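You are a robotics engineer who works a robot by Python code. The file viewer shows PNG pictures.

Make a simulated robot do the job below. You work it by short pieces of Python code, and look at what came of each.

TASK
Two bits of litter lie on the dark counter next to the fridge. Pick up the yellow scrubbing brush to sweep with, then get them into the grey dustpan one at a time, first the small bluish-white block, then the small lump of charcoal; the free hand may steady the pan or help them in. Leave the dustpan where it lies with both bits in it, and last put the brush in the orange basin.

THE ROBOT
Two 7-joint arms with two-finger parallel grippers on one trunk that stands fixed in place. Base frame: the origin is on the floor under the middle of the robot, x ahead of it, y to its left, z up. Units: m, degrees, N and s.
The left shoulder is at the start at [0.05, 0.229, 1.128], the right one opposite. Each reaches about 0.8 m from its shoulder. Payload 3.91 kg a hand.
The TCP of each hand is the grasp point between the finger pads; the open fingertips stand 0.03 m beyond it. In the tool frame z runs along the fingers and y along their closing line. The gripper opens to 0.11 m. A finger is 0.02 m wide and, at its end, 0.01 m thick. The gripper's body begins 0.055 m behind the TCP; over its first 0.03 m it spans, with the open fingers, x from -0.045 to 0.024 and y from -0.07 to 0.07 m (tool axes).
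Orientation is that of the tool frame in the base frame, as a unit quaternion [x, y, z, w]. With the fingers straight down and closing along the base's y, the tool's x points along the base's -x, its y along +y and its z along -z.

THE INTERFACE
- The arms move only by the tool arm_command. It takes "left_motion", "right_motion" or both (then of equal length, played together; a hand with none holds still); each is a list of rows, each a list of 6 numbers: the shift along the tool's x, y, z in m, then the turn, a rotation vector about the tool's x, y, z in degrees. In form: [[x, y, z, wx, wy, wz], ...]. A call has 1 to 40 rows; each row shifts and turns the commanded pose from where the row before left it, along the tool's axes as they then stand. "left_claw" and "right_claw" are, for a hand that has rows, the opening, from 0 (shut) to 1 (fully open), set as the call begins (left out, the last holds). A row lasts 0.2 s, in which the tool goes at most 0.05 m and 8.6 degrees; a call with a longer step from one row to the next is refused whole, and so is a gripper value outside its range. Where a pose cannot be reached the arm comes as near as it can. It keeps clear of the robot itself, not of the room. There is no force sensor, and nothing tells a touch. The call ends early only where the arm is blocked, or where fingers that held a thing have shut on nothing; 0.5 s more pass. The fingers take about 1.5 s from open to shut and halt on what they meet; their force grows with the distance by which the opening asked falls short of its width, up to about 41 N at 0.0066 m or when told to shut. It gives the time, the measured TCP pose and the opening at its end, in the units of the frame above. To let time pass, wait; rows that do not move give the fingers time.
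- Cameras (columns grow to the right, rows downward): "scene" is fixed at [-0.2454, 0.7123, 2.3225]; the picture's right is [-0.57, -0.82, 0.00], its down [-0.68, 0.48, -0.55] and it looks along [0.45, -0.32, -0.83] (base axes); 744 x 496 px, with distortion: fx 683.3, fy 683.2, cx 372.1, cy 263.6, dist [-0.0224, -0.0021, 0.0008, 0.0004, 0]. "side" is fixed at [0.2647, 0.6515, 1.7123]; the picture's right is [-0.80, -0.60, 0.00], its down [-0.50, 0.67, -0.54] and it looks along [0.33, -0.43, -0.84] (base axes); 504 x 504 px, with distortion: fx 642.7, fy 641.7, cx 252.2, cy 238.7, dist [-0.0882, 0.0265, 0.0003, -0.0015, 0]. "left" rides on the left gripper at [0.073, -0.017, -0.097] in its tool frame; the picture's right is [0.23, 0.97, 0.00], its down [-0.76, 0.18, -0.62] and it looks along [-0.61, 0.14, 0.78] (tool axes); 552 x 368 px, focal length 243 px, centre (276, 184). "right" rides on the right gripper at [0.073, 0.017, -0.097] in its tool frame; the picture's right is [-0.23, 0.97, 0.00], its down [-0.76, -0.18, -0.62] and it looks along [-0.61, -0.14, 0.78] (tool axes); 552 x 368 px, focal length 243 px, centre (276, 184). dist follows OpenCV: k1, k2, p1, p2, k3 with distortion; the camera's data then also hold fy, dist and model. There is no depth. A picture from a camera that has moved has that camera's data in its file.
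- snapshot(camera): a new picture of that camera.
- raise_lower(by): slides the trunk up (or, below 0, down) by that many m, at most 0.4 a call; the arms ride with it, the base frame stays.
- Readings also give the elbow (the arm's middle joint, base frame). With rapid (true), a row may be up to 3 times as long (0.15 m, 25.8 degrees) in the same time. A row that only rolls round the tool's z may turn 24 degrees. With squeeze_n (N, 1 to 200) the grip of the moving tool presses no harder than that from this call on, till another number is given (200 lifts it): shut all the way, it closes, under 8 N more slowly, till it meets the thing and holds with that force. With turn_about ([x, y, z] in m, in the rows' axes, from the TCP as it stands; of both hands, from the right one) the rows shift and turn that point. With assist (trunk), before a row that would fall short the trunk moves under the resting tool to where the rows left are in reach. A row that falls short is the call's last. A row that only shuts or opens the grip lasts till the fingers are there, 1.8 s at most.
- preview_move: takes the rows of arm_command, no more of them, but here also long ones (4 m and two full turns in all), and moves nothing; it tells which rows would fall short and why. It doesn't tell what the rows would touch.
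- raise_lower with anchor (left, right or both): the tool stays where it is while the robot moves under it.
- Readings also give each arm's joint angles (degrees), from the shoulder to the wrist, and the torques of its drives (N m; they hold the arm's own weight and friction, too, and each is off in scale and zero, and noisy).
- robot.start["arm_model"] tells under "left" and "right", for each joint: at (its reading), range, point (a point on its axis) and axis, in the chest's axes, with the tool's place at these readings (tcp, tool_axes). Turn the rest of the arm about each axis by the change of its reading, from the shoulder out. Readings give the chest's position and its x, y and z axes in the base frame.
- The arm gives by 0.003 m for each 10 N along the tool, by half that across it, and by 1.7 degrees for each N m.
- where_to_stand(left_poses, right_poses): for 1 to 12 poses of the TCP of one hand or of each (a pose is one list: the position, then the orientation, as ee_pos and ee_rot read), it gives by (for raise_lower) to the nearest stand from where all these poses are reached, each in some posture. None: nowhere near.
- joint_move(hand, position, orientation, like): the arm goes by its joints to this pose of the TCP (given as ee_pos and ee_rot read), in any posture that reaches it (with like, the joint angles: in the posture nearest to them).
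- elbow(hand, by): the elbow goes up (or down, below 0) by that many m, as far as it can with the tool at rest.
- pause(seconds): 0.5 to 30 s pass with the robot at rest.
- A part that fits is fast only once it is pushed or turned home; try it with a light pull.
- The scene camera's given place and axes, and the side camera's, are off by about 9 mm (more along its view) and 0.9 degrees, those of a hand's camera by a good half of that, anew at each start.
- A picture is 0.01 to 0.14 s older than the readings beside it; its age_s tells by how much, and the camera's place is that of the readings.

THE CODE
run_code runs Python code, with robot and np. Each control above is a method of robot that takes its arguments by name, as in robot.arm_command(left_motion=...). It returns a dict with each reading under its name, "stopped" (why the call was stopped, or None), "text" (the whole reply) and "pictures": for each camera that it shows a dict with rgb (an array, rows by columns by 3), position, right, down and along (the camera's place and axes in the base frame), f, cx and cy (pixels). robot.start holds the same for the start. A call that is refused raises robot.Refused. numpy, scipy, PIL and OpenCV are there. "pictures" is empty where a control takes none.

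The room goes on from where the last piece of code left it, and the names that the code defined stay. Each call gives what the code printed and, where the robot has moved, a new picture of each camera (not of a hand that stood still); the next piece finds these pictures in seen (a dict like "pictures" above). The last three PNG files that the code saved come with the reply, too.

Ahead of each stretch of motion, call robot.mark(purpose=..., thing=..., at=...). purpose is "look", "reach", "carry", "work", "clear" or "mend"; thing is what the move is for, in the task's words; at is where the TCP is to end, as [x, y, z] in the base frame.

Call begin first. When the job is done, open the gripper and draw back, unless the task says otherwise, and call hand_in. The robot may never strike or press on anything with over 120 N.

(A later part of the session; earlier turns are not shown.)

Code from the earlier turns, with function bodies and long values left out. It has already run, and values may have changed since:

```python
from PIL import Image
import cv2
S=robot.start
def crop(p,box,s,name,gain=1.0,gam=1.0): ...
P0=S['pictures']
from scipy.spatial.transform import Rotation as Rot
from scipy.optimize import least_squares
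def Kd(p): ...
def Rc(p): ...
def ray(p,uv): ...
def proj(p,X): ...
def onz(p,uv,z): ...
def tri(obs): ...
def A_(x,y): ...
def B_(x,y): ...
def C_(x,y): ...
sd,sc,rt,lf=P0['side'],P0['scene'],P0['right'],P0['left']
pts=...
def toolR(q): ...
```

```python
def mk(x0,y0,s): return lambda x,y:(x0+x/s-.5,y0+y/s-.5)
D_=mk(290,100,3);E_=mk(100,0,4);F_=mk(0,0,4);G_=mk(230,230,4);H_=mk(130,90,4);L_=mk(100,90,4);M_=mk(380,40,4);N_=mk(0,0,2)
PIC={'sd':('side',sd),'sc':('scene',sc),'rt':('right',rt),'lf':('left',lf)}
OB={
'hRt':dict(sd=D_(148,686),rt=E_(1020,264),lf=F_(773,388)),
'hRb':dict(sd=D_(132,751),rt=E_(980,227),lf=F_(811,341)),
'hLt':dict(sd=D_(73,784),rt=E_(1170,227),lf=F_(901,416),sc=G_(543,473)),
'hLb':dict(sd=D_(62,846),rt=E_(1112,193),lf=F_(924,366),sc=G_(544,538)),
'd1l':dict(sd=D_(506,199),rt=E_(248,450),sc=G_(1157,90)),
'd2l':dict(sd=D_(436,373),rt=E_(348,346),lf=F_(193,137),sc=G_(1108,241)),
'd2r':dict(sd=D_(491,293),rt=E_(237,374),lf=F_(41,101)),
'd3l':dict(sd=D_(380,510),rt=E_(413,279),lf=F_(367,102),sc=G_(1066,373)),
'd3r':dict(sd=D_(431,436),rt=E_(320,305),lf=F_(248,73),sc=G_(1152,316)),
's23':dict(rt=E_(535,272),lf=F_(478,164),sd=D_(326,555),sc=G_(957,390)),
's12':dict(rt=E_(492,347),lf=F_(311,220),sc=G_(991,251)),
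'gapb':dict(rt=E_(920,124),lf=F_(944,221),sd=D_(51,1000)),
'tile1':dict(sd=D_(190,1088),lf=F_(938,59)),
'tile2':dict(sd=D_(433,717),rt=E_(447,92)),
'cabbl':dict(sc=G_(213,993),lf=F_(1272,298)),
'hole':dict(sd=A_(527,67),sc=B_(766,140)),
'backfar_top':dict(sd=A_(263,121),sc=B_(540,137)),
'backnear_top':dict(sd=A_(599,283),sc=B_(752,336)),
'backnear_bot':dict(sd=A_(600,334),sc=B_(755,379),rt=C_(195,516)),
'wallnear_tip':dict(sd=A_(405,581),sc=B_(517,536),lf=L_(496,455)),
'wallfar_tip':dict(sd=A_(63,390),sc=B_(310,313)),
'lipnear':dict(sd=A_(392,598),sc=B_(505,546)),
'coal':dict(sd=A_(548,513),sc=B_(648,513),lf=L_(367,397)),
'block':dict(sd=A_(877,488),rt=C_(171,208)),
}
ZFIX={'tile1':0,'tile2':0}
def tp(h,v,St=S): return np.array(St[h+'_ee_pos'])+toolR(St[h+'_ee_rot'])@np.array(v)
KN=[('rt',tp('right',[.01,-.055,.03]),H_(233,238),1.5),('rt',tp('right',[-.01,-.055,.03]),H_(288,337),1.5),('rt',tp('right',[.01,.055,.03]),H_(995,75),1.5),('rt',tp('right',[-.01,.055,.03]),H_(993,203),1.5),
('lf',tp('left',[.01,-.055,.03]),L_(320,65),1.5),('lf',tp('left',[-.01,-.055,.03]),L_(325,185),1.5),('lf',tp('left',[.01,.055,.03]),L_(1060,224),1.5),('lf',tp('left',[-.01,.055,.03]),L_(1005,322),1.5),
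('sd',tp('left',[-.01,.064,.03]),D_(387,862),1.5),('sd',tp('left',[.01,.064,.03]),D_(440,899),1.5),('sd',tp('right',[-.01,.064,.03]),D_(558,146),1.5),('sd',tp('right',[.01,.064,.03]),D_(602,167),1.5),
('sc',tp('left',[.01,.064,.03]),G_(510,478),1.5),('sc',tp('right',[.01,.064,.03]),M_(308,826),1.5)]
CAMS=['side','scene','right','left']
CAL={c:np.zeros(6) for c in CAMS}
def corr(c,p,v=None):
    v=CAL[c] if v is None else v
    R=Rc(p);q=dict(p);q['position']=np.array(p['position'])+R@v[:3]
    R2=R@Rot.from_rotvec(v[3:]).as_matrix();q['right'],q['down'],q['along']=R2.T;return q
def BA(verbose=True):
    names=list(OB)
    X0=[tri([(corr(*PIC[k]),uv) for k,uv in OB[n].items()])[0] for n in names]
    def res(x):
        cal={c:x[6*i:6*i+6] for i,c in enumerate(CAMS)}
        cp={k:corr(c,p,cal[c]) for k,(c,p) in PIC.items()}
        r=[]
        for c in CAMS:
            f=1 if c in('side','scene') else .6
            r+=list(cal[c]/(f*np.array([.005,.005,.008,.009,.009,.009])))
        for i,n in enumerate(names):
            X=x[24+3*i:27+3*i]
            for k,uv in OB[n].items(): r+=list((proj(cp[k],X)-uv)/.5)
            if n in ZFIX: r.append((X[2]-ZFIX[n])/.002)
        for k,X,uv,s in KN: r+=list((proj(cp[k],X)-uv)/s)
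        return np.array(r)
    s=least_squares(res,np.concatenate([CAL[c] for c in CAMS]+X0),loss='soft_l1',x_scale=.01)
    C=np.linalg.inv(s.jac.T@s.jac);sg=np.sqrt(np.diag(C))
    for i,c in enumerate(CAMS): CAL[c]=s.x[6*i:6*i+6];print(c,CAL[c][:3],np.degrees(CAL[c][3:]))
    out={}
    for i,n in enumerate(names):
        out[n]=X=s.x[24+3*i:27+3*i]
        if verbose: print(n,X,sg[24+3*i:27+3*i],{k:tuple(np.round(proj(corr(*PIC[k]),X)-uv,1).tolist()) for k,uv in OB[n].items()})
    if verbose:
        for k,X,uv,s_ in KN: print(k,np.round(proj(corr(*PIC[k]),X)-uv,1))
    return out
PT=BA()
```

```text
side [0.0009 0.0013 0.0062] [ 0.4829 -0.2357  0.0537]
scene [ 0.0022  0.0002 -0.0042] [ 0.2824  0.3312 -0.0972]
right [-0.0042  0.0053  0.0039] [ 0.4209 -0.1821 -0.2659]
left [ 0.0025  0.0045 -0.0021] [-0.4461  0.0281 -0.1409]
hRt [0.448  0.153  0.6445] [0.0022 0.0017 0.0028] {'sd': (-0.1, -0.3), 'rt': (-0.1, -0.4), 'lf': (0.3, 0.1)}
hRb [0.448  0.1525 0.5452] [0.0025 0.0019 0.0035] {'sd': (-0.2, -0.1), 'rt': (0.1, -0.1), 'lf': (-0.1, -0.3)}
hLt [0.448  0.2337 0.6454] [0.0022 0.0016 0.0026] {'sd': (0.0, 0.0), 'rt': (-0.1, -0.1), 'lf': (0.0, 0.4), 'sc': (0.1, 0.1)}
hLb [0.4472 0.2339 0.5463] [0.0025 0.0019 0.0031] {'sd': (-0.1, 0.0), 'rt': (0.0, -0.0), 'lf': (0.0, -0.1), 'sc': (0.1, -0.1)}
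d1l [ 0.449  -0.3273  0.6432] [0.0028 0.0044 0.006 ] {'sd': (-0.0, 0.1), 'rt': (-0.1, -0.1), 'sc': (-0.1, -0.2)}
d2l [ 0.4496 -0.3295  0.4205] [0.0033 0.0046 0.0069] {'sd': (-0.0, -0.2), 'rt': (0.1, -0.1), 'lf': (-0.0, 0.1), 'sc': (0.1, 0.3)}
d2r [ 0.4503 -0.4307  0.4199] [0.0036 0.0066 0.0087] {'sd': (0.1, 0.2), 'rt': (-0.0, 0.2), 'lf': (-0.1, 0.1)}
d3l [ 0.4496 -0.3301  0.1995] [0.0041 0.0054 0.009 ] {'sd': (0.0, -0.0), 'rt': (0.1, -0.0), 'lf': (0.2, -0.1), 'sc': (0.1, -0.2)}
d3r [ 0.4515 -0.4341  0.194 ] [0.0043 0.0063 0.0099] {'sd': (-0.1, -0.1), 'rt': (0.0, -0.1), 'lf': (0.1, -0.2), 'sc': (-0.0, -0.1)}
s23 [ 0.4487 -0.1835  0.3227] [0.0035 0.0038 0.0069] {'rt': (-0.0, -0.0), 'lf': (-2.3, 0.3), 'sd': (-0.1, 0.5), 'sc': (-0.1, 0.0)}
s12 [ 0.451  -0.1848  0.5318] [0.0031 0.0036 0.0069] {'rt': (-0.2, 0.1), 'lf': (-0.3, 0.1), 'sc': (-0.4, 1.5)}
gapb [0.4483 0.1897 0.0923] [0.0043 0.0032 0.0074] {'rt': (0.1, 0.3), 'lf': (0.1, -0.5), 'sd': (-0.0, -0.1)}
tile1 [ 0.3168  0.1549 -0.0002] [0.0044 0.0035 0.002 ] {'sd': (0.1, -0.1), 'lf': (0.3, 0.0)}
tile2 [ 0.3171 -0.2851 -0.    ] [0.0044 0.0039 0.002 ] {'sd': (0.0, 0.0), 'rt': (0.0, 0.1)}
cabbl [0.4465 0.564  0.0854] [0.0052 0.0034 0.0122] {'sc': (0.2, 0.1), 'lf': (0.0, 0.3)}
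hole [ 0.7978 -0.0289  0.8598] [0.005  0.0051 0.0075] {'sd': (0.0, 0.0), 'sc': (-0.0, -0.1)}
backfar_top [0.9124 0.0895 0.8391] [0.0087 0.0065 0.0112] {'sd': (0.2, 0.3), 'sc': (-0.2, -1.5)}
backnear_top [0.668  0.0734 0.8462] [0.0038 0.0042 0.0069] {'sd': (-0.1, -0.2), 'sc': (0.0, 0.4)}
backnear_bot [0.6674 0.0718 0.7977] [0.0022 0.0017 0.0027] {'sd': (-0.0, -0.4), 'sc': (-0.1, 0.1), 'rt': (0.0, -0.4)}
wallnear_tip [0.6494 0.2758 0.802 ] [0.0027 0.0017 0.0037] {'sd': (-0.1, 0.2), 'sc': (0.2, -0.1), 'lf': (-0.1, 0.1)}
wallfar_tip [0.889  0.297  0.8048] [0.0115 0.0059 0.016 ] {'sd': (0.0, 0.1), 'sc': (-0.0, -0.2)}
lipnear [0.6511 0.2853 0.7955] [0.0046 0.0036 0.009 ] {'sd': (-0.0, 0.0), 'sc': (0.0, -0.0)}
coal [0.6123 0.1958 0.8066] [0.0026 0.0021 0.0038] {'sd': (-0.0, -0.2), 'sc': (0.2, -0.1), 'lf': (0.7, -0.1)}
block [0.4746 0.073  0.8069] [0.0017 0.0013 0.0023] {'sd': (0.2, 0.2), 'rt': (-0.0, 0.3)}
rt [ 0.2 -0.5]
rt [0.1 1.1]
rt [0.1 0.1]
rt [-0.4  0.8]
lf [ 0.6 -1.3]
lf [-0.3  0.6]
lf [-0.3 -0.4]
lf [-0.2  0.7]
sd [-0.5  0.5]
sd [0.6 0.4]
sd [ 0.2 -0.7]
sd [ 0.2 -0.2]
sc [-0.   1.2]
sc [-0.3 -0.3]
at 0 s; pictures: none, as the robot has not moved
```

```python
ZC=0.797
def topmap(p,z,name,xr=(0.40,0.96),yr=(-0.2,0.66),res=0.0008,gam=0.7,draw=None):
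    xs=np.arange(xr[1],xr[0],-res);ys=np.arange(yr[1],yr[0],-res)
    Y,X=np.meshgrid(ys,xs)
    uv=proj(p,np.stack([X.ravel(),Y.ravel(),np.full(X.size,z)],1)).reshape(X.shape+(2,)).astype(np.float32)
    im=cv2.remap(p['rgb'],uv[...,0],uv[...,1],cv2.INTER_CUBIC)
    im=np.ascontiguousarray((255*(im/255.)**gam).astype(np.uint8))
    px=lambda x,y:(int(round((yr[1]-y)/res)),int(round((xr[1]-x)/res)))
    for x in np.arange(np.ceil(xr[0]/.05)*.05,xr[1],.05):
        cv2.putText(im,'%.2f'%x,(0,px(x,0)[1]+4),0,.4,(0,255,0),1)
        for y in np.arange(np.ceil(yr[0]/.05)*.05,yr[1],.05): cv2.drawMarker(im,px(x,y),(0,255,0),0,5,1)
    for y in np.arange(np.ceil(yr[0]/.05)*.05,yr[1],.05): cv2.putText(im,'%.2f'%y,(px(0,y)[0]-14,12),0,.4,(0,255,0),1)
    if draw: draw(im,px)
    Image.fromarray(im).save(name)
SD,SC,RT,LF=[corr(*PIC[k]) for k in('sd','sc','rt','lf')]
topmap(SD,ZC,'a.png');topmap(SC,ZC,'b.png',yr=(-.6,.66),res=.001)
# counter top front edge
for z in(.79,.797,.804):
    print(z,[np.round(onz(p,uv,z)[:2],4) for p,uv in[(RT,E_(0,561)),(RT,E_(740,390)),(RT,E_(1440,224)),(LF,F_(0,319)),(LF,F_(850,497)),(LF,F_(1430,613)),(SD,N_(430,945)),(SD,N_(490,862)),(SC,G_(240,580)),(SC,G_(380,492))]])
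W=np.zeros((1000,1400,3),np.uint8)
for (p,box,s,o) in [(sd,(195,270,285,375),5,(0,0)),(sc,(280,275,350,340),7,(0,700)),(rt,(425,80,552,155),5,(540,0)),(lf,(205,150,295,212),7,(540,700))]:
    crop(p,box,s,'t.bmp',gam=.8);t=np.array(Image.open('t.bmp'));W[o[0]:o[0]+t.shape[0],o[1]:o[1]+t.shape[1]]=t
Image.fromarray(W).save('c.png')
```

```text
0.79 [array([ 0.4337, -0.3993]), array([ 0.434 , -0.0077]), array([0.4325, 0.2892]), array([ 0.4373, -0.1629]), array([0.4363, 0.2296]), array([0.4322, 0.5559]), array([0.4399, 0.5107]), array([0.4424, 0.439 ]), array([0.4346, 0.4677]), array([0.4357, 0.3655])]
0.797 [array([ 0.4314, -0.3929]), array([ 0.4317, -0.0074]), array([0.4302, 0.2849]), array([ 0.4336, -0.1559]), array([0.4327, 0.2308]), array([0.4286, 0.5523]), array([0.4386, 0.5118]), array([0.441 , 0.4406]), array([0.4315, 0.4688]), array([0.4326, 0.367 ])]
0.804 [array([ 0.4291, -0.3865]), array([ 0.4293, -0.0071]), array([0.4279, 0.2806]), array([ 0.43 , -0.149]), array([0.4291, 0.232 ]), array([0.4251, 0.5486]), array([0.4373, 0.5128]), array([0.4397, 0.4422]), array([0.4284, 0.47  ]), array([0.4295, 0.3686])]
at 0 s; pictures: a.png, b.png, c.png
```

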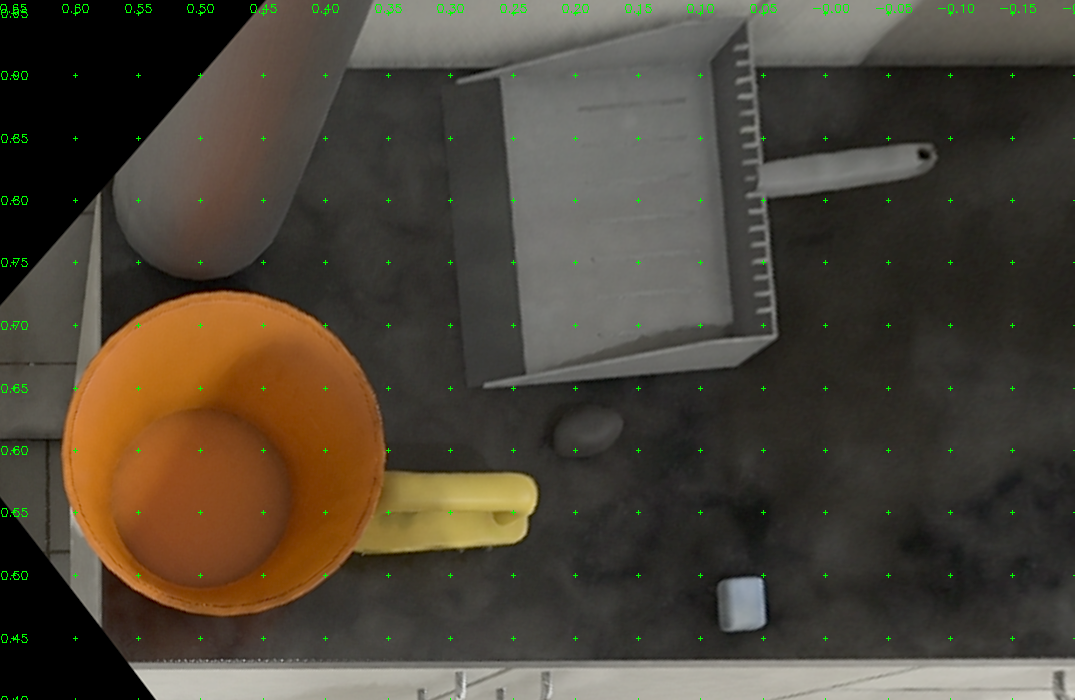

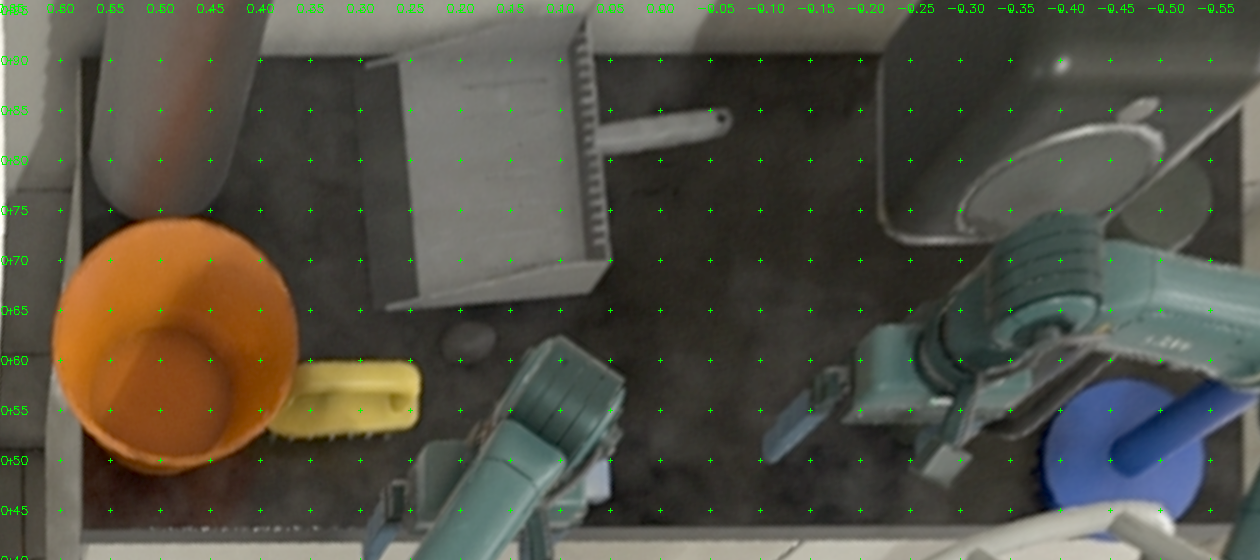

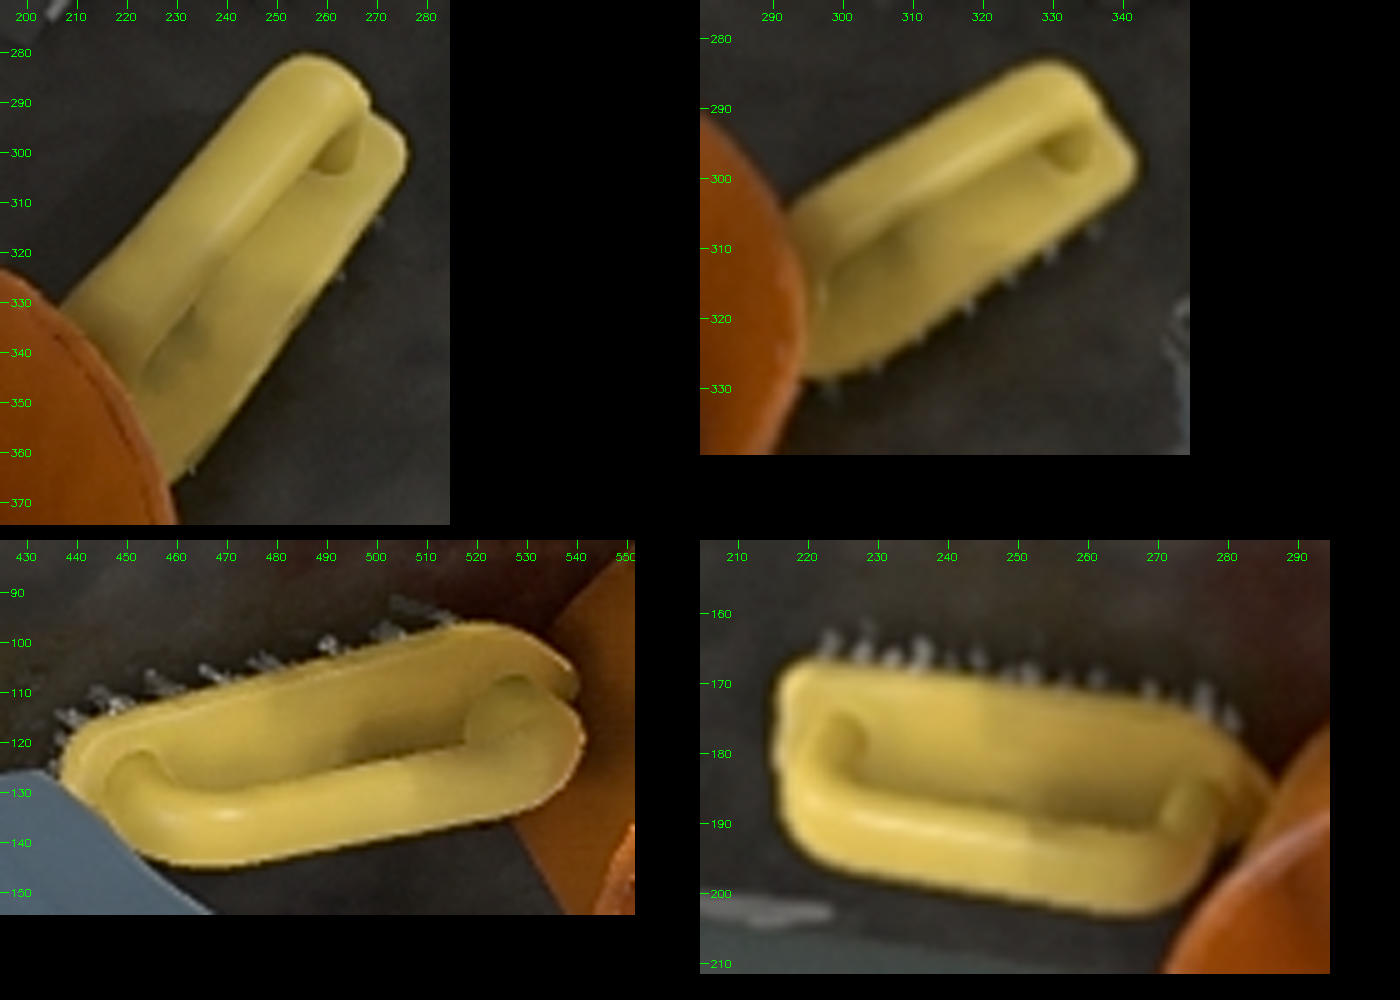

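```python
a_=lambda x,y:(195+x/5-.5,270+y/5-.5);b_=lambda x,y:(280+(x-700)/7-.5,275+y/7-.5);c_=lambda x,y:(425+x/5-.5,80+(y-540)/5-.5);d_=lambda x,y:(205+(x-700)/7-.5,150+(y-540)/7-.5)
E=[(SD,a_,[(265,78),(150,203),(100,262),(330,140),(240,243),(180,320)]),(SC,b_,[(1020,70),(900,140),(820,188),(1030,132),(920,197),(860,238)]),(RT,c_,[(230,867),(400,836),(500,816),(230,788),(350,765),(440,748)]),(LF,d_,[(860,880),(1000,901),(1100,913),(880,797),(1000,815),(1120,828)])]
def f(v):
    p0=np.array([v[0],.32,v[1]]);d=np.array([v[2],1,v[3]]);r=[]
    for p,t,L in E:
        for i,q in enumerate(L):
            o,w=ray(p,t(*q));n=np.cross(w,d);n/=np.linalg.norm(n)
            r.append((o-p0)@n-(1 if i<3 else -1)*v[4])
    return np.array(r)*1000
s=least_squares(f,[.54,.86,0,0,.012]);print(s.x,np.round(s.fun,1))
print('post1',*tri([(SD,a_(333,152)),(SC,b_(1068,150)),(RT,c_(131,775)),(LF,d_(840,738))]))
print('post2',*tri([(RT,c_(510,697)),(LF,d_(1193,803))]))
print('tip',*tri([(RT,c_(578,685)),(LF,d_(1275,815))]))
print('corner',*tri([(SD,a_(404,148)),(SC,b_(1136,162)),(RT,c_(80,735)),(LF,d_(790,672))]))
for z in(.82,.826,.832):
    print(z,[np.round(onz(p,uv,z)[:2],4) for p,uv in[(SD,a_(400,175)),(SD,a_(300,315)),(SD,a_(200,455)),(SC,b_(1125,190)),(SC,b_(880,353)),(RT,c_(130,715)),(RT,c_(450,628)),(LF,d_(830,668)),(LF,d_(1130,705))]])
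print('bristle tips',[np.round(onz(p,uv,ZC)[:2],4) for p,uv in[(SD,a_(381,222)),(SD,a_(342,277)),(SD,a_(192,470)),(SC,b_(1098,235)),(SC,b_(833,396)),(RT,c_(95,688)),(RT,c_(150,672)),(RT,c_(393,598)),(LF,d_(828,630)),(LF,d_(1203,684)),(LF,d_(1230,708))]])
# basin rim
rim=[(SD,N_(*q)) for q in[(300,623),(400,655),(452,720),(462,790),(440,870),(380,930),(280,957),(180,920),(125,850),(115,790),(140,710),(210,645)]]+[(SC,B_(*q)) for q in[(280,566),(400,605),(462,720),(420,820),(330,890),(220,912),(120,860),(72,750),(120,630)]]+[(LF,L_(*q)) for q in[(683,495),(750,415),(830,378),(920,365),(1020,383)]]+[(RT,C_(1007,410))]
def f(v): return [np.linalg.norm(onz(p,uv,v[2])[:2]-v[:2])-v[3] for p,uv in rim]
s=least_squares(f,[.56,.5,.9,.11]);print('rim',s.x,np.round(np.array(s.fun)*1000,1));RIM=s.x
# cupboard lower front edge
ed=[(SD,N_(0,402)),(SD,N_(240,200)),(SD,N_(484,0)),(SC,N_(348,431)),(SC,N_(700,256)),(SC,N_(1008,104))]
def f(v): return [onz(p,uv,v[1])[0]-v[0] for p,uv in ed]
s=least_squares(f,[.6,1.3]);print('cupboard',s.x,s.fun,[onz(p,uv,s.x[1]) for p,uv in ed])
```

```text
[ 0.5426  0.8718  0.0383 -0.0836  0.0126] [ 0.1  1.   0.5 -1.1 -1.  -2.5 -0.5 -0.4 -0.7  3.9  3.9  2.2 -1.4 -0.4
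 -0.4 -1.8 -1.3 -0.9  0.6  1.   0.4  0.1 -0.  -1.6]
post1 [0.5376 0.2731 0.8341] [array([-0.5, -0.5]), array([0.3, 0.3]), array([0.2, 0.1]), array([ 0. , -0.1])]
post2 [0.5327 0.3876 0.84  ] [array([0.2, 0.4]), array([-0. , -0.3])]
tip [0.5389 0.417  0.8309] [array([0.2, 0.4]), array([-0. , -0.3])]
corner [0.5216 0.2552 0.8281] [array([ 0.5, -0.5]), array([0. , 0.8]), array([-0.5,  0.5]), array([0.2, 0.6])]
0.82 [array([0.5194, 0.2612]), array([0.5156, 0.3179]), array([0.5119, 0.3718]), array([0.5202, 0.2612]), array([0.514 , 0.3704]), array([0.5213, 0.2766]), array([0.5127, 0.3764]), array([0.5218, 0.2659]), array([0.5141, 0.3622])]
0.826 [array([0.5177, 0.2638]), array([0.5139, 0.3201]), array([0.5102, 0.3736]), array([0.5172, 0.263 ]), array([0.511 , 0.3717]), array([0.5179, 0.2728]), array([0.5094, 0.3712]), array([0.5173, 0.2665]), array([0.5098, 0.3615])]
0.832 [array([0.516 , 0.2665]), array([0.5122, 0.3223]), array([0.5085, 0.3755]), array([0.5141, 0.2648]), array([0.5079, 0.3731]), array([0.5146, 0.2691]), array([0.5062, 0.366 ]), array([0.5128, 0.2671]), array([0.5054, 0.3608])]
bristle tips [array([0.521 , 0.2682]), array([0.5194, 0.291 ]), array([0.5172, 0.3698]), array([0.5217, 0.2731]), array([0.5204, 0.3884]), array([0.5202, 0.2762]), array([0.5183, 0.2948]), array([0.5089, 0.3728]), array([0.5237, 0.2615]), array([0.5166, 0.3871]), array([0.5243, 0.3984])]
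rim [0.5606 0.4994 0.8982 0.1151] [-0.7 -1.9 -1.  -0.9  2.7  2.6 -0.1 -4.4 -2.6 -0.6  1.2  1.1  0.9 -1.
  0.7 -3.3 -1.6  3.2 -1.1 -0.4  3.8  0.5 -0.5 -0.1  0.9  2.4  0.3]
cupboard [0.7232 1.1713] [-0.0012 -0.0001  0.0009 -0.0002  0.0001  0.0004] [array([0.722 , 0.4898, 1.1713]), array([0.723 , 0.3054, 1.1713]), array([0.7241, 0.0689, 1.1713]), array([0.7229, 0.5398, 1.1713]), array([0.7233, 0.0865, 1.1713]), array([ 0.7236, -0.3924,  1.1713])]
at 0 s; pictures: none, as the robot has not moved
```

```python
from scipy.spatial.transform import Slerp
from scipy.interpolate import PchipInterpolator
# cupboard height from its handle (same length as the lower ones)
o,r1=ray(SC,N_(661,184));_,r2=ray(SC,N_(665,248))
for x in(.52,.555,.6): 
    a=o+r1*(x-o[0])/r1[0];b=o+r2*(x-o[0])/r2[0];o3,r3=ray(SC,N_(700,256));print(x,a,b,a[2]-b[2],o+r3*(x-o[0])/r3[0])
def RR(psi,lam):
    p,l=np.radians([psi,lam]);z=np.array([np.sin(l)*np.cos(p),np.sin(l)*np.sin(p),-np.cos(l)]);y=np.array([-np.sin(p),np.cos(p),0]);return np.stack([np.cross(y,z),y,z],1)
ST=S
def cur(h): return np.array(ST[h+'_ee_pos'],float),toolR(ST[h+'_ee_rot'])
def par(h='left'):
    p,R=cur(h);psi=np.degrees(np.arctan2(-R[0,1],R[1,1]));f=np.array([np.cos(np.radians(psi)),np.sin(np.radians(psi)),0])
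    return np.array([*p,psi,np.degrees(np.arctan2(R[:,2]@f,-R[2,2]))])
def rows(poses,start):
    p,R=start;out=[]
    for q,Q in poses:
        out.append([*(R.T@(q-p)),*np.degrees(Rot.from_matrix(R.T@Q).as_rotvec())]);p,R=q,Q
    return [[float(v) for v in r] for r in out]
def toP(W): return [(np.array(w[:3],float),RR(w[3],w[4])) for w in W]
def path(W,v=.035,w=7.,n=None,ease=True):
    W=np.array(W,float);d=np.diff(W,axis=0)
    vv=np.broadcast_to(v,(len(d),))
    c=np.maximum(np.linalg.norm(d[:,:3],axis=1)/vv,np.linalg.norm(d[:,3:5],axis=1)/w)
    t=np.r_[0,np.cumsum(c)];F=PchipInterpolator(t,W)
    tt=np.linspace(0,t[-1],600);D=np.diff(F(tt),axis=0);vs=vv[np.clip(np.searchsorted(t,tt[1:])-1,0,len(d)-1)]
    s=np.r_[0,np.cumsum(np.maximum(np.linalg.norm(D[:,:3],axis=1)/vs,np.linalg.norm(D[:,3:5],axis=1)/w))]
    if n is None: n=int(np.ceil(s[-1]+(1.6 if ease else 0)))
    k=np.ones(n)
    if ease and n>=4: k[0]=k[-1]=.4;k[1]=k[-2]=.8
    u=np.cumsum(k)/k.sum()*s[-1]
    return F(np.interp(u,s,tt))
def show(r):
    print('stopped',r['stopped'],'t',r['clock'])
    for h in('left','right'): print(h,par(h),r[h+'_gripper_width'],r[h+'_joint angles'],r[h+'_joint torques'],r[h+'_elbow'])
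    print(r['chest position'])
def go(W,h='left',claw=None,v=.035,w=7.,n=None,ease=True,**kw):
    global ST
    Pp=path([par(h)]+list(W),v,w,n,ease)
    a={h+'_motion':rows(toP(Pp),cur(h))}
    if claw is not None: a[h+'_claw']=claw
    ST=robot.arm_command(**a,**kw);show(ST);return ST
LAM=32
route=[[.538,.268,.945,90,LAM],[.538,.31,.877,90,LAM],[.53,.27,.93,85,LAM],[.47,.02,.93,-15,LAM],[.47,.02,.88,-15,LAM],[.53,.29,.88,-5,LAM],[.5,.28,.93,40,LAM],[.49,.3,.88,90,LAM],[.62,.32,.88,80,LAM],[.68,.36,.88,50,LAM],[.72,.33,.88,20,LAM],[.735,.24,.885,5,LAM],[.72,.3,1.0,20,LAM],[.55,.48,1.02,50,LAM],[.55,.48,.9,50,25]]
r=robot.preview_move(left_motion=rows(toP(route),cur('left')));print(r['text'])
```

```text
0.52 [0.52   0.2547 1.5196] [0.52   0.2545 1.4439] 0.0756839600256789 [0.52   0.2173 1.4127]
0.555 [0.555  0.2339 1.4829] [0.555  0.2337 1.4038] 0.07912996958834695 [0.555  0.1948 1.3711]
0.6 [0.6    0.2072 1.4357] [0.6    0.2069 1.3522] 0.08356055331177759 [0.6    0.1658 1.3177]
left hand would fall short: row 1, 2, 3, 4, 5, 6, 8, 9, 10, 11, 12, 13, 14 (row 1: joint 1, 2 at its end (1 is at the shoulder); short by 0.037 m and 10.0 degrees; another posture of the arm reaches the last pose; with assist the robot looks for a place from which the rows are in reach)
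at 0 s; pictures: scene, side
```

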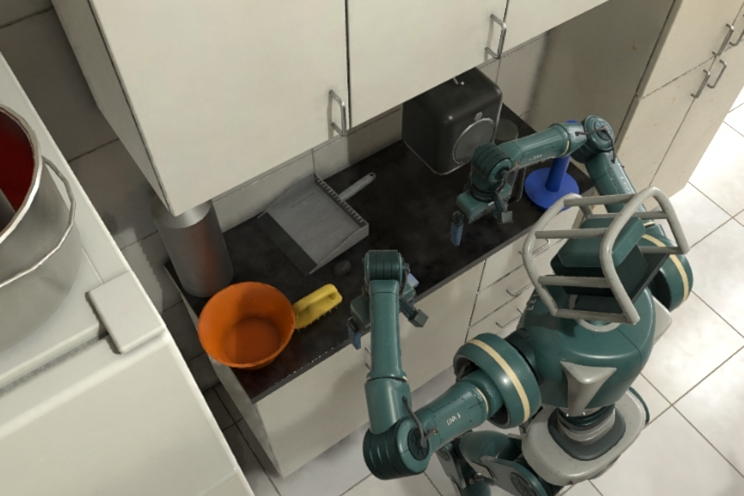

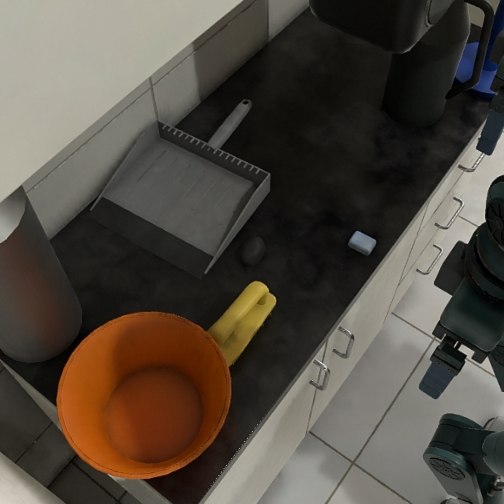

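```python
AM=S['arm_model']
def fk(h,q,chest=None):
    m=AM[h];chest=np.array(ST['chest position'] if chest is None else chest)
    R=np.eye(3);t=np.zeros(3);pts=[]
    for i in range(7):
        a=np.array(m['axis'][i]);p=np.array(m['point'][i]);pts.append(R@p+t+chest)
        Ri=Rot.from_rotvec(a/np.linalg.norm(a)*np.radians(q[i]-m['at'][i])).as_matrix()
        t=R@(p-Ri@p)+t;R=R@Ri
    return R@np.array(m['tcp'])+t+chest,R@np.array(m['tool_axes']).T,np.array(pts)
def ik(h,p,R,q0,wq=1e-5,ez=None):
    rg=np.array(AM[h]['range']);q0=np.array(q0,float)
    def f(q):
        a,B,pt=fk(h,q);r=[*(a-p),*(.2*Rot.from_matrix(R.T@B).as_rotvec()),*(wq*(q-q0))]
        if ez is not None:r.append(.05*(pt[3][2]-ez))
        return np.array(r)*1000
    s=least_squares(f,np.clip(q0,rg[:,0]+1.1,rg[:,1]-1.1),bounds=(rg[:,0]+1,rg[:,1]-1));return s.x,np.linalg.norm(s.fun[:6])
np.set_printoptions(linewidth=200)
for ez in(1.12,1.17):
    q=[70,40,-60,70,-20,70,-60]
    for w,(p,R) in zip(route,toP(route)):
        q,e=ik('left',p,R,q,ez=ez);print(w,np.round(q),round(e,1),fk('left',q)[2][3])
    print()
print('fridge',onz(LF,F_(1450,75),0),onz(LF,F_(1335,395),0),onz(LF,F_(1450,75),0.05))
print(tri([(SC,N_(330,650)),(SD,N_(125,1008))]))
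for z in(1.3,1.5,1.6,1.7):print(z,onz(SC,N_(330,650),z),onz(SC,N_(0,105),z),onz(SD,N_(0,908),z),onz(SD,N_(125,1008),z))
```

```text
[0.538, 0.268, 0.945, 90, 32] [  88.   32.  -92.   80. -113.  111.  -46.] 0.0 [0.3228 0.3767 1.1206]
[0.538, 0.31, 0.877, 90, 32] [  89.   35. -106.   79. -110.   97.  -45.] 0.0 [0.3138 0.3922 1.1196]
[0.53, 0.27, 0.93, 85, 32] [  88.   35.  -95.   85. -114.  107.  -47.] 0.0 [0.3165 0.3878 1.1203]
[0.47, 0.02, 0.93, -15, 32] [  89.   25.  -96.  112. -125.   76. -102.] 0.0 [0.3384 0.3433 1.1201]
[0.47, 0.02, 0.88, -15, 32] [  89.   23. -106.  110. -129.   68.  -97.] 0.0 [0.3417 0.3345 1.1198]
[0.53, 0.29, 0.88, -5, 32] [  89.   62. -105.  107. -121.   53. -127.] 0.0 [0.2137 0.4924 1.1201]
[0.5, 0.28, 0.93, 40, 32] [  88.   52.  -95.  112. -125.   90.  -79.] 0.0 [0.2542 0.4624 1.1202]
[0.49, 0.3, 0.88, 90, 32] [  89.   41. -104.   93. -111.  101.  -37.] 0.0 [0.2973 0.4162 1.1197]
[0.62, 0.32, 0.88, 80, 32] [  89.   25. -109.   55. -109.   86.  -66.] 0.0 [0.3389 0.342  1.1198]
[0.68, 0.36, 0.88, 50, 32] [  90.   27. -112.   47. -108.   65. -100.] 0.0 [0.334  0.3538 1.1198]
[0.72, 0.33, 0.88, 20, 32] [  90.   25. -115.   41.  -93.   48. -136.] 0.0 [0.3389 0.3421 1.1193]
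[0.735, 0.24, 0.885, 5, 32] [  90.   17. -116.   37.  -85.   46. -149.] 0.0 [0.3517 0.3012 1.1197]
[0.72, 0.3, 1.0, 20, 32] [  88.   25.  -75.   46. -122.   73. -139.] 0.0 [0.338  0.3445 1.122 ]
[0.55, 0.48, 1.02, 50, 32] [  84.   63.  -73.   86. -124.   91. -111.] 0.0 [0.2064 0.4969 1.12  ]
[0.55, 0.48, 0.9, 50, 25] [  87.   62.  -96.   81. -114.   73. -106.] 0.0 [0.2112 0.4939 1.1191]

[0.538, 0.268, 0.945, 90, 32] [ 100.   30. -110.   80. -100.  101.  -42.] 0.0 [0.3241 0.3686 1.17  ]
[0.538, 0.31, 0.877, 90, 32] [ 101.   31. -126.   79.  -97.   86.  -42.] 0.0 [0.3223 0.3723 1.1695]
[0.53, 0.27, 0.93, 85, 32] [ 100.   32. -113.   85. -102.   97.  -43.] 0.0 [0.3193 0.3777 1.1703]
[0.47, 0.02, 0.93, -15, 32] [  99.   23. -107.  112. -120.   68.  -97.] 0.0 [0.3391 0.3341 1.1701]
[0.47, 0.02, 0.88, -15, 32] [ 100.   20. -117.  110. -125.   60.  -89.] 0.0 [0.3451 0.3163 1.1698]
[0.53, 0.29, 0.88, -5, 32] [ 107.   57. -128.  107. -118.   43. -120.] 0.0 [0.2276 0.4802 1.17  ]
[0.5, 0.28, 0.93, 40, 32] [ 103.   50. -114.  112. -119.   82.  -74.] 0.0 [0.2591 0.4546 1.1703]
[0.49, 0.3, 0.88, 90, 32] [ 101.   36. -123.   93. -100.   90.  -34.] 0.0 [0.3062 0.3994 1.1697]
[0.62, 0.32, 0.88, 80, 32] [ 100.   18. -137.   55.  -86.   73.  -64.] 0.0 [0.3463 0.3125 1.1689]
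[0.68, 0.36, 0.88, 50, 32] [ 100.   19. -146.   47.  -79.   52.  -99.] 0.0 [0.3444 0.3202 1.166 ]
[0.72, 0.33, 0.88, 20, 32] [  98.   18. -146.   41.  -63.   38. -139.] 0.1 [0.3471 0.3154 1.1534]
[0.735, 0.24, 0.885, 5, 32] [  97.   11. -146.   37.  -53.   37. -154.] 0.1 [0.3562 0.2757 1.1504]
[0.72, 0.3, 1.0, 20, 32] [ 100.   25. -107.   46.  -96.   63. -135.] 0.0 [0.3353 0.3435 1.1722]
[0.55, 0.48, 1.02, 50, 32] [ 107.   64. -104.   86. -113.   82. -106.] 0.0 [0.2001 0.4974 1.1702]
[0.55, 0.48, 0.9, 50, 25] [ 107.   58. -126.   81. -103.   63. -102.] 0.0 [0.2216 0.4844 1.1692]

fridge [0.2048 0.6932 0.    ] [0.5576 0.7011 0.    ] [0.2042 0.6781 0.05  ]
(array([0.406 , 0.6673, 1.3008]), [array([ 5.1, -1.6]), array([-12.3,   9.5])])
1.3 [0.4087 0.6757 1.3   ] [1.276  0.6799 1.3   ] [0.4578 0.662  1.3   ] [0.4043 0.6588 1.3   ]
1.5 [0.2805 0.6828 1.5   ] [0.9788 0.6862 1.5   ] [0.3631 0.6557 1.5   ] [0.336 0.654 1.5  ]
1.6 [0.2165 0.6863 1.6   ] [0.8302 0.6893 1.6   ] [0.3158 0.6525 1.6   ] [0.3018 0.6517 1.6   ]
1.7 [0.1524 0.6899 1.7   ] [0.6815 0.6924 1.7   ] [0.2684 0.6493 1.7   ] [0.2676 0.6493 1.7   ]
at 0 s; pictures: none, as the robot has not moved
```

```python
G=np.array([.538,.31,.877]);Rg=RR(90,LAM);pre=G-.11*Rg[:,2]
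q1,e=ik('left',pre,Rg,[100,30,-110,80,-100,101,-42],ez=1.18);print(pre,q1,e)
q0=np.array(S['left_joint angles'])
for t in np.linspace(0,1,11):
    p,R,pt=fk('left',q0+(q1-q0)*t);print(round(t,1),p,R[:,2],'elbow',pt[3],'wrist',pt[5])
```

```text
[0.538  0.2517 0.9703] [ 101.6432   28.4274 -108.0503   79.5928  -98.7487  103.9203  -42.289 ] 0.0001302049308057837
0.0 [0.2604 0.3245 1.1655] [-0.0008  0.0005 -1.    ] elbow [0.0078 0.4798 1.3073] wrist [0.2606 0.3244 1.3555]
0.1 [0.2788 0.3644 1.1484] [ 0.0434 -0.1389 -0.9893] elbow [0.0057 0.5086 1.2567] wrist [0.2705 0.3908 1.3364]
0.2 [0.3006 0.3911 1.1169] [ 0.0559 -0.2555 -0.9652] elbow [0.0186 0.5281 1.2059] wrist [0.29   0.4396 1.3003]
0.3 [0.3275 0.3999 1.0769] [ 0.0335 -0.3411 -0.9394] elbow [0.0456 0.5378 1.16  ] wrist [0.3212 0.4647 1.2554]
0.4 [0.3585 0.3903 1.0353] [-0.0195 -0.385  -0.9227] elbow [0.0843 0.5374 1.1232] wrist [0.3622 0.4635 1.2106]
0.5 [0.3907 0.3658 0.9977] [-0.0907 -0.3754 -0.9224] elbow [0.1308 0.5271 1.099 ] wrist [0.4079 0.4371 1.173 ]
0.6 [0.4213 0.333  0.9677] [-0.16   -0.3022 -0.9397] elbow [0.1808 0.5075 1.0891] wrist [0.4517 0.3904 1.1462]
0.7 [0.4494 0.2998 0.9472] [-0.2024 -0.1619 -0.9658] elbow [0.2295 0.4797 1.0941] wrist [0.4879 0.3305 1.1307]
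0.8 [0.4766 0.2732 0.9383] [-0.1947  0.0386 -0.9801] elbow [0.2724 0.4448 1.1127] wrist [0.5136 0.2658 1.1245]
0.9 [0.5056 0.2572 0.9442] [-0.1248  0.2798 -0.9519] elbow [0.3058 0.4042 1.1425] wrist [0.5293 0.204  1.125 ]
1.0 [0.538  0.2517 0.9703] [ 0.      0.5299 -0.848 ] elbow [0.327  0.3595 1.18  ] wrist [0.538  0.151  1.1314]
at 0 s; pictures: none, as the robot has not moved
```

```python
pre=G-.125*Rg[:,2]
q1,e=ik('left',pre,Rg,q1,ez=1.19)
robot.mark(purpose='reach',thing='yellow scrubbing brush',at=G.tolist())
ST=robot.joint_move(hand='left',position=pre.tolist(),orientation=Rot.from_matrix(Rg).as_quat().tolist(),like=q1.tolist());show(ST)
```

```text
stopped None t 3.9
left [ 0.5392  0.2441  0.9832 90.1114 31.8462] 0.1101 [103.0, 27.4, -107.6, 79.2, -97.5, 105.1, -42.2] [17.02, -0.15, 6.94, -1.43, -0.53, 0.39, 0.06] [0.3264, 0.3542, 1.1872]
right [ 0.3536  0.0004  1.1434 -0.1146 -0.1146] 0.1102 [110.5, 14.0, -74.6, 97.9, -66.6, 106.2, -89.9] [11.82, 1.76, 4.82, -1.78, -0.01, 0.13, 0.05] [0.3333, -0.2868, 1.2409]
[-0.0002, -0.0002, 1.1295]
at 4 s; pictures: scene, left, side
```

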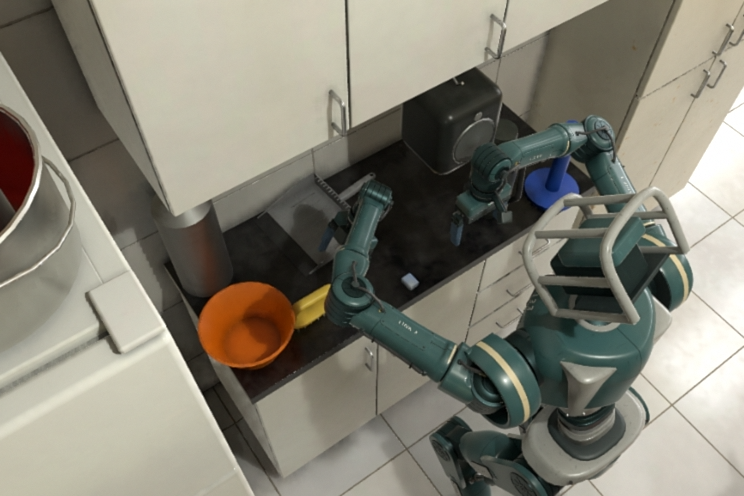

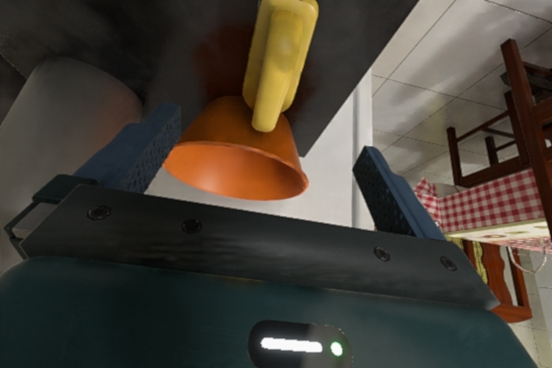

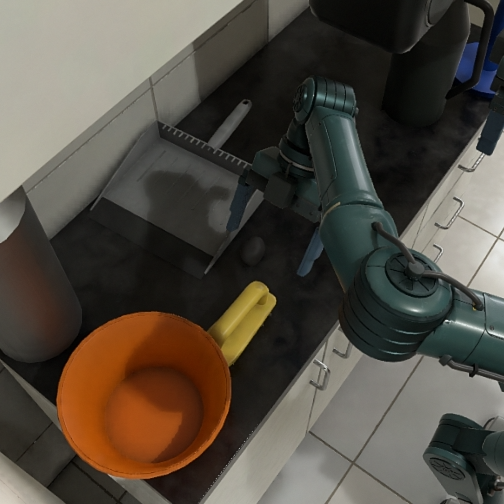

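```python
P1=dict(seen);S1=ST
L1=corr('left',P1['left'])
crop(L1,(200,0,360,150),7,'a.png',gam=.7)
crop(P1['side'],(200,130,350,330),5,'b.png',gam=.7)
for y in(-.064,-.055,.055,.064):
    for x in(-.01,.01): print(x,y,proj(SD,tp('left',[x,y,.03],ST)))
for y in(.28,.3,.32,.34,.36,.38): print(y,proj(L1,[.538,y,.872]))
```

```text
-0.01 -0.064 [225.5764 228.785 ]
0.01 -0.064 [233.2221 225.067 ]
-0.01 -0.055 [230.6415 231.9832]
0.01 -0.055 [238.2223 228.1961]
-0.01 0.055 [295.3456 272.8417]
0.01 0.055 [302.0283 268.14  ]
-0.01 0.064 [300.8709 276.331 ]
0.01 0.064 [307.4712 271.5486]
0.28 [282.3985  60.1339]
0.3 [277.4307  77.9235]
0.32 [273.2553  92.8757]
0.34 [269.6967 105.6191]
0.36 [266.6276 116.6095]
0.38 [263.9535 126.1854]
at 4 s; pictures: a.png, b.png
```

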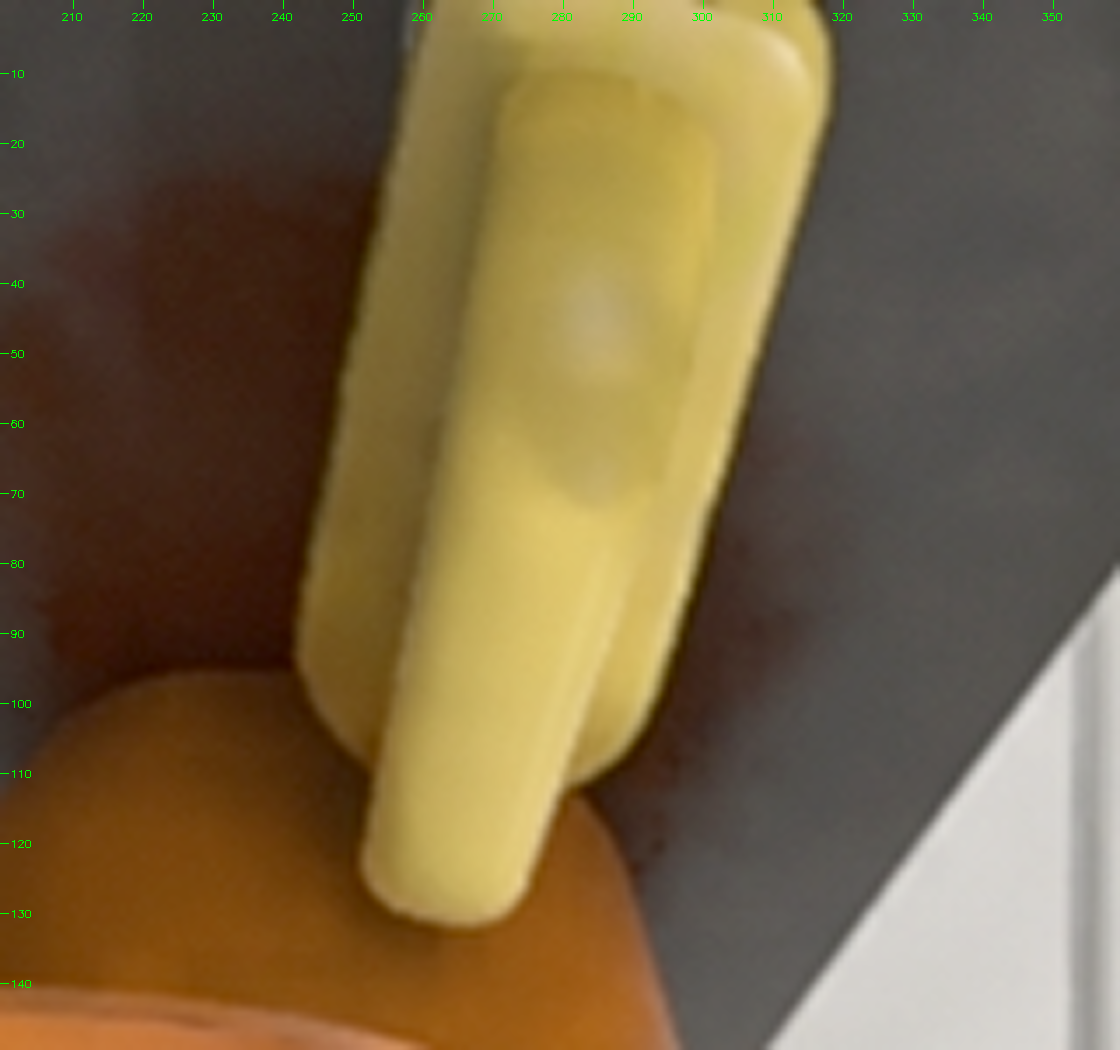

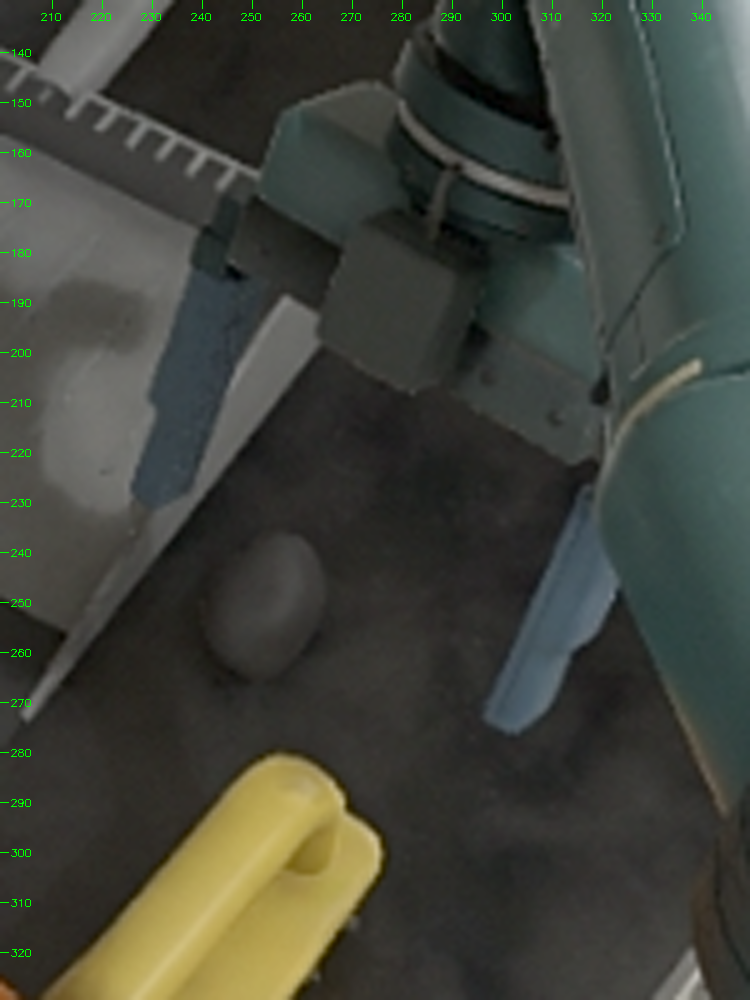

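```python
e_=mk(200,0,7)
for z in(.828,.832):
    print('body',z,[np.round(onz(L1,e_(*q),z)[:2],4).tolist() for q in[(415,30),(385,200),(338,400),(298,640),(320,715),(365,765),(832,80),(775,300),(718,500),(660,705),(620,760),(575,785)]])
for z in(.866,.872):
    print('handle',z,[np.round(onz(L1,e_(*q),z)[:2],4).tolist() for q in[(442,420),(408,600),(372,790),(362,860),(680,440),(628,610),(560,800),(528,885),(450,926)]])
E2=E+[(L1,e_,[(408,600),(388,700),(372,790),(628,610),(595,700),(560,800)])]
def f(v):
    p0=np.array([v[0],.32,v[1]]);d=np.array([v[2],1,v[3]]);r=[]
    for p,t,L in E2:
        for i,q in enumerate(L):
            o,w=ray(p,t(*q));n=np.cross(w,d);n/=np.linalg.norm(n)
            r.append((o-p0)@n-(1 if i<3 else -1)*np.hypot(v[4]*n[0],v[5]*n[2]))
    return np.array(r)*1000
s=least_squares(f,[.54,.86,0,0,.012,.01]);print(s.x,np.round(s.fun,1))
print('basin base',[np.round(onz(L1,e_(*q),ZC)[:2]-RIM[:2],4).tolist() for q in[(100,700),(230,670),(610,840)]],onz(LF,L_(870,312),ZC)[:2]-RIM[:2])
print('edge',onz(L1,e_(770,1045),ZC),onz(L1,e_(1115,570),ZC))
```

```text
body 0.828 [[0.5651, 0.2724], [0.5661, 0.2947], [0.5693, 0.3282], [0.5717, 0.3821], [0.5663, 0.4013], [0.5565, 0.4133], [0.5164, 0.2642], [0.5134, 0.2935], [0.5106, 0.3284], [0.5067, 0.3765], [0.5098, 0.394], [0.5162, 0.4045]]
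body 0.832 [[0.5648, 0.2696], [0.5658, 0.2914], [0.569, 0.3243], [0.5713, 0.3772], [0.566, 0.396], [0.5564, 0.4077], [0.5171, 0.2616], [0.5142, 0.2903], [0.5115, 0.3245], [0.5076, 0.3716], [0.5106, 0.3888], [0.5169, 0.3991]]
handle 0.866 [[0.5536, 0.2902], [0.5538, 0.3218], [0.554, 0.3666], [0.5536, 0.3872], [0.5255, 0.2841], [0.5245, 0.3135], [0.5244, 0.358], [0.5247, 0.3836], [0.5357, 0.4022]]
handle 0.872 [[0.5536, 0.2844], [0.5537, 0.3148], [0.554, 0.358], [0.5536, 0.3779], [0.5265, 0.2785], [0.5255, 0.3069], [0.5254, 0.3497], [0.5257, 0.3744], [0.5363, 0.3923]]
[ 0.5405  0.8753  0.0199 -0.0523  0.0132  0.0111] [ 0.4  1.7  1.3  0.1  0.5 -0.7 -0.4 -0.3 -0.5  4.3  4.4  2.7 -1.5 -0.7 -0.8 -1.9 -1.4 -1.1  0.4  0.5 -0.4 -0.6 -0.9 -2.7  0.2  0.1 -0.4 -0.5 -1.  -1.8]
basin base [[0.0554, -0.0446], [0.0274, -0.0648], [-0.0623, -0.0361]] [-0.0732 -0.0211]
edge [0.4329 0.5409 0.797 ] [0.4327 0.3513 0.797 ]
at 4 s; pictures: none, as the robot has not moved
```

```python
G=np.array([.5395,.311,.876])
robot.mark(purpose='reach',thing='yellow scrubbing brush',at=G.tolist())
go([[*G,90.3,LAM]],claw=.55,v=.025)
Pb=robot.snapshot(camera='left')['pictures'];Pb.update(robot.snapshot(camera='side')['pictures']);Sb=ST
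ST=robot.arm_command(left_motion=[[0]*6],left_claw=0);show(ST)
Image.fromarray(np.hstack([Pb['left']['rgb'],Pb['side']['rgb'][100:468]])).save('a.png')
```

```text
stopped None t 5.7
left [ 0.5358  0.3118  0.875  90.1226 32.0246] 0.0604 [95.6, 33.3, -116.9, 78.8, -103.1, 90.7, -43.1] [16.67, 0.63, 6.19, -1.01, -0.6, 0.29, 0.11] [0.318, 0.3832, 1.1452]
right [ 0.3537  0.0003  1.1435 -0.1146 -0.1146] 0.1102 [110.5, 14.0, -74.7, 98.0, -66.6, 106.1, -89.9] [12.09, 0.91, 4.73, -1.36, 0.08, 0.06, 0.08] [0.3337, -0.2854, 1.2396]
[-0.0003, 0.0009, 1.1295]
stopped None t 6.7
left [ 0.5381  0.3107  0.8761 89.9445 32.1023] 0.0254 [95.7, 33.4, -116.9, 78.9, -103.1, 90.8, -43.1] [16.78, -0.43, 6.2, -1.31, -0.55, 0.4, 0.08] [0.3194, 0.3853, 1.1457]
right [ 0.3537  0.0002  1.1435 -0.1146 -0.1146] 0.1102 [110.5, 14.0, -74.7, 98.0, -66.6, 106.1, -89.9] [12.38, 1.26, 4.66, -1.78, 0.04, 0.06, 0.05] [0.3344, -0.2837, 1.2398]
[-0.0003, 0.0008, 1.1295]
at 7 s; pictures: scene, left, side, a.png
```

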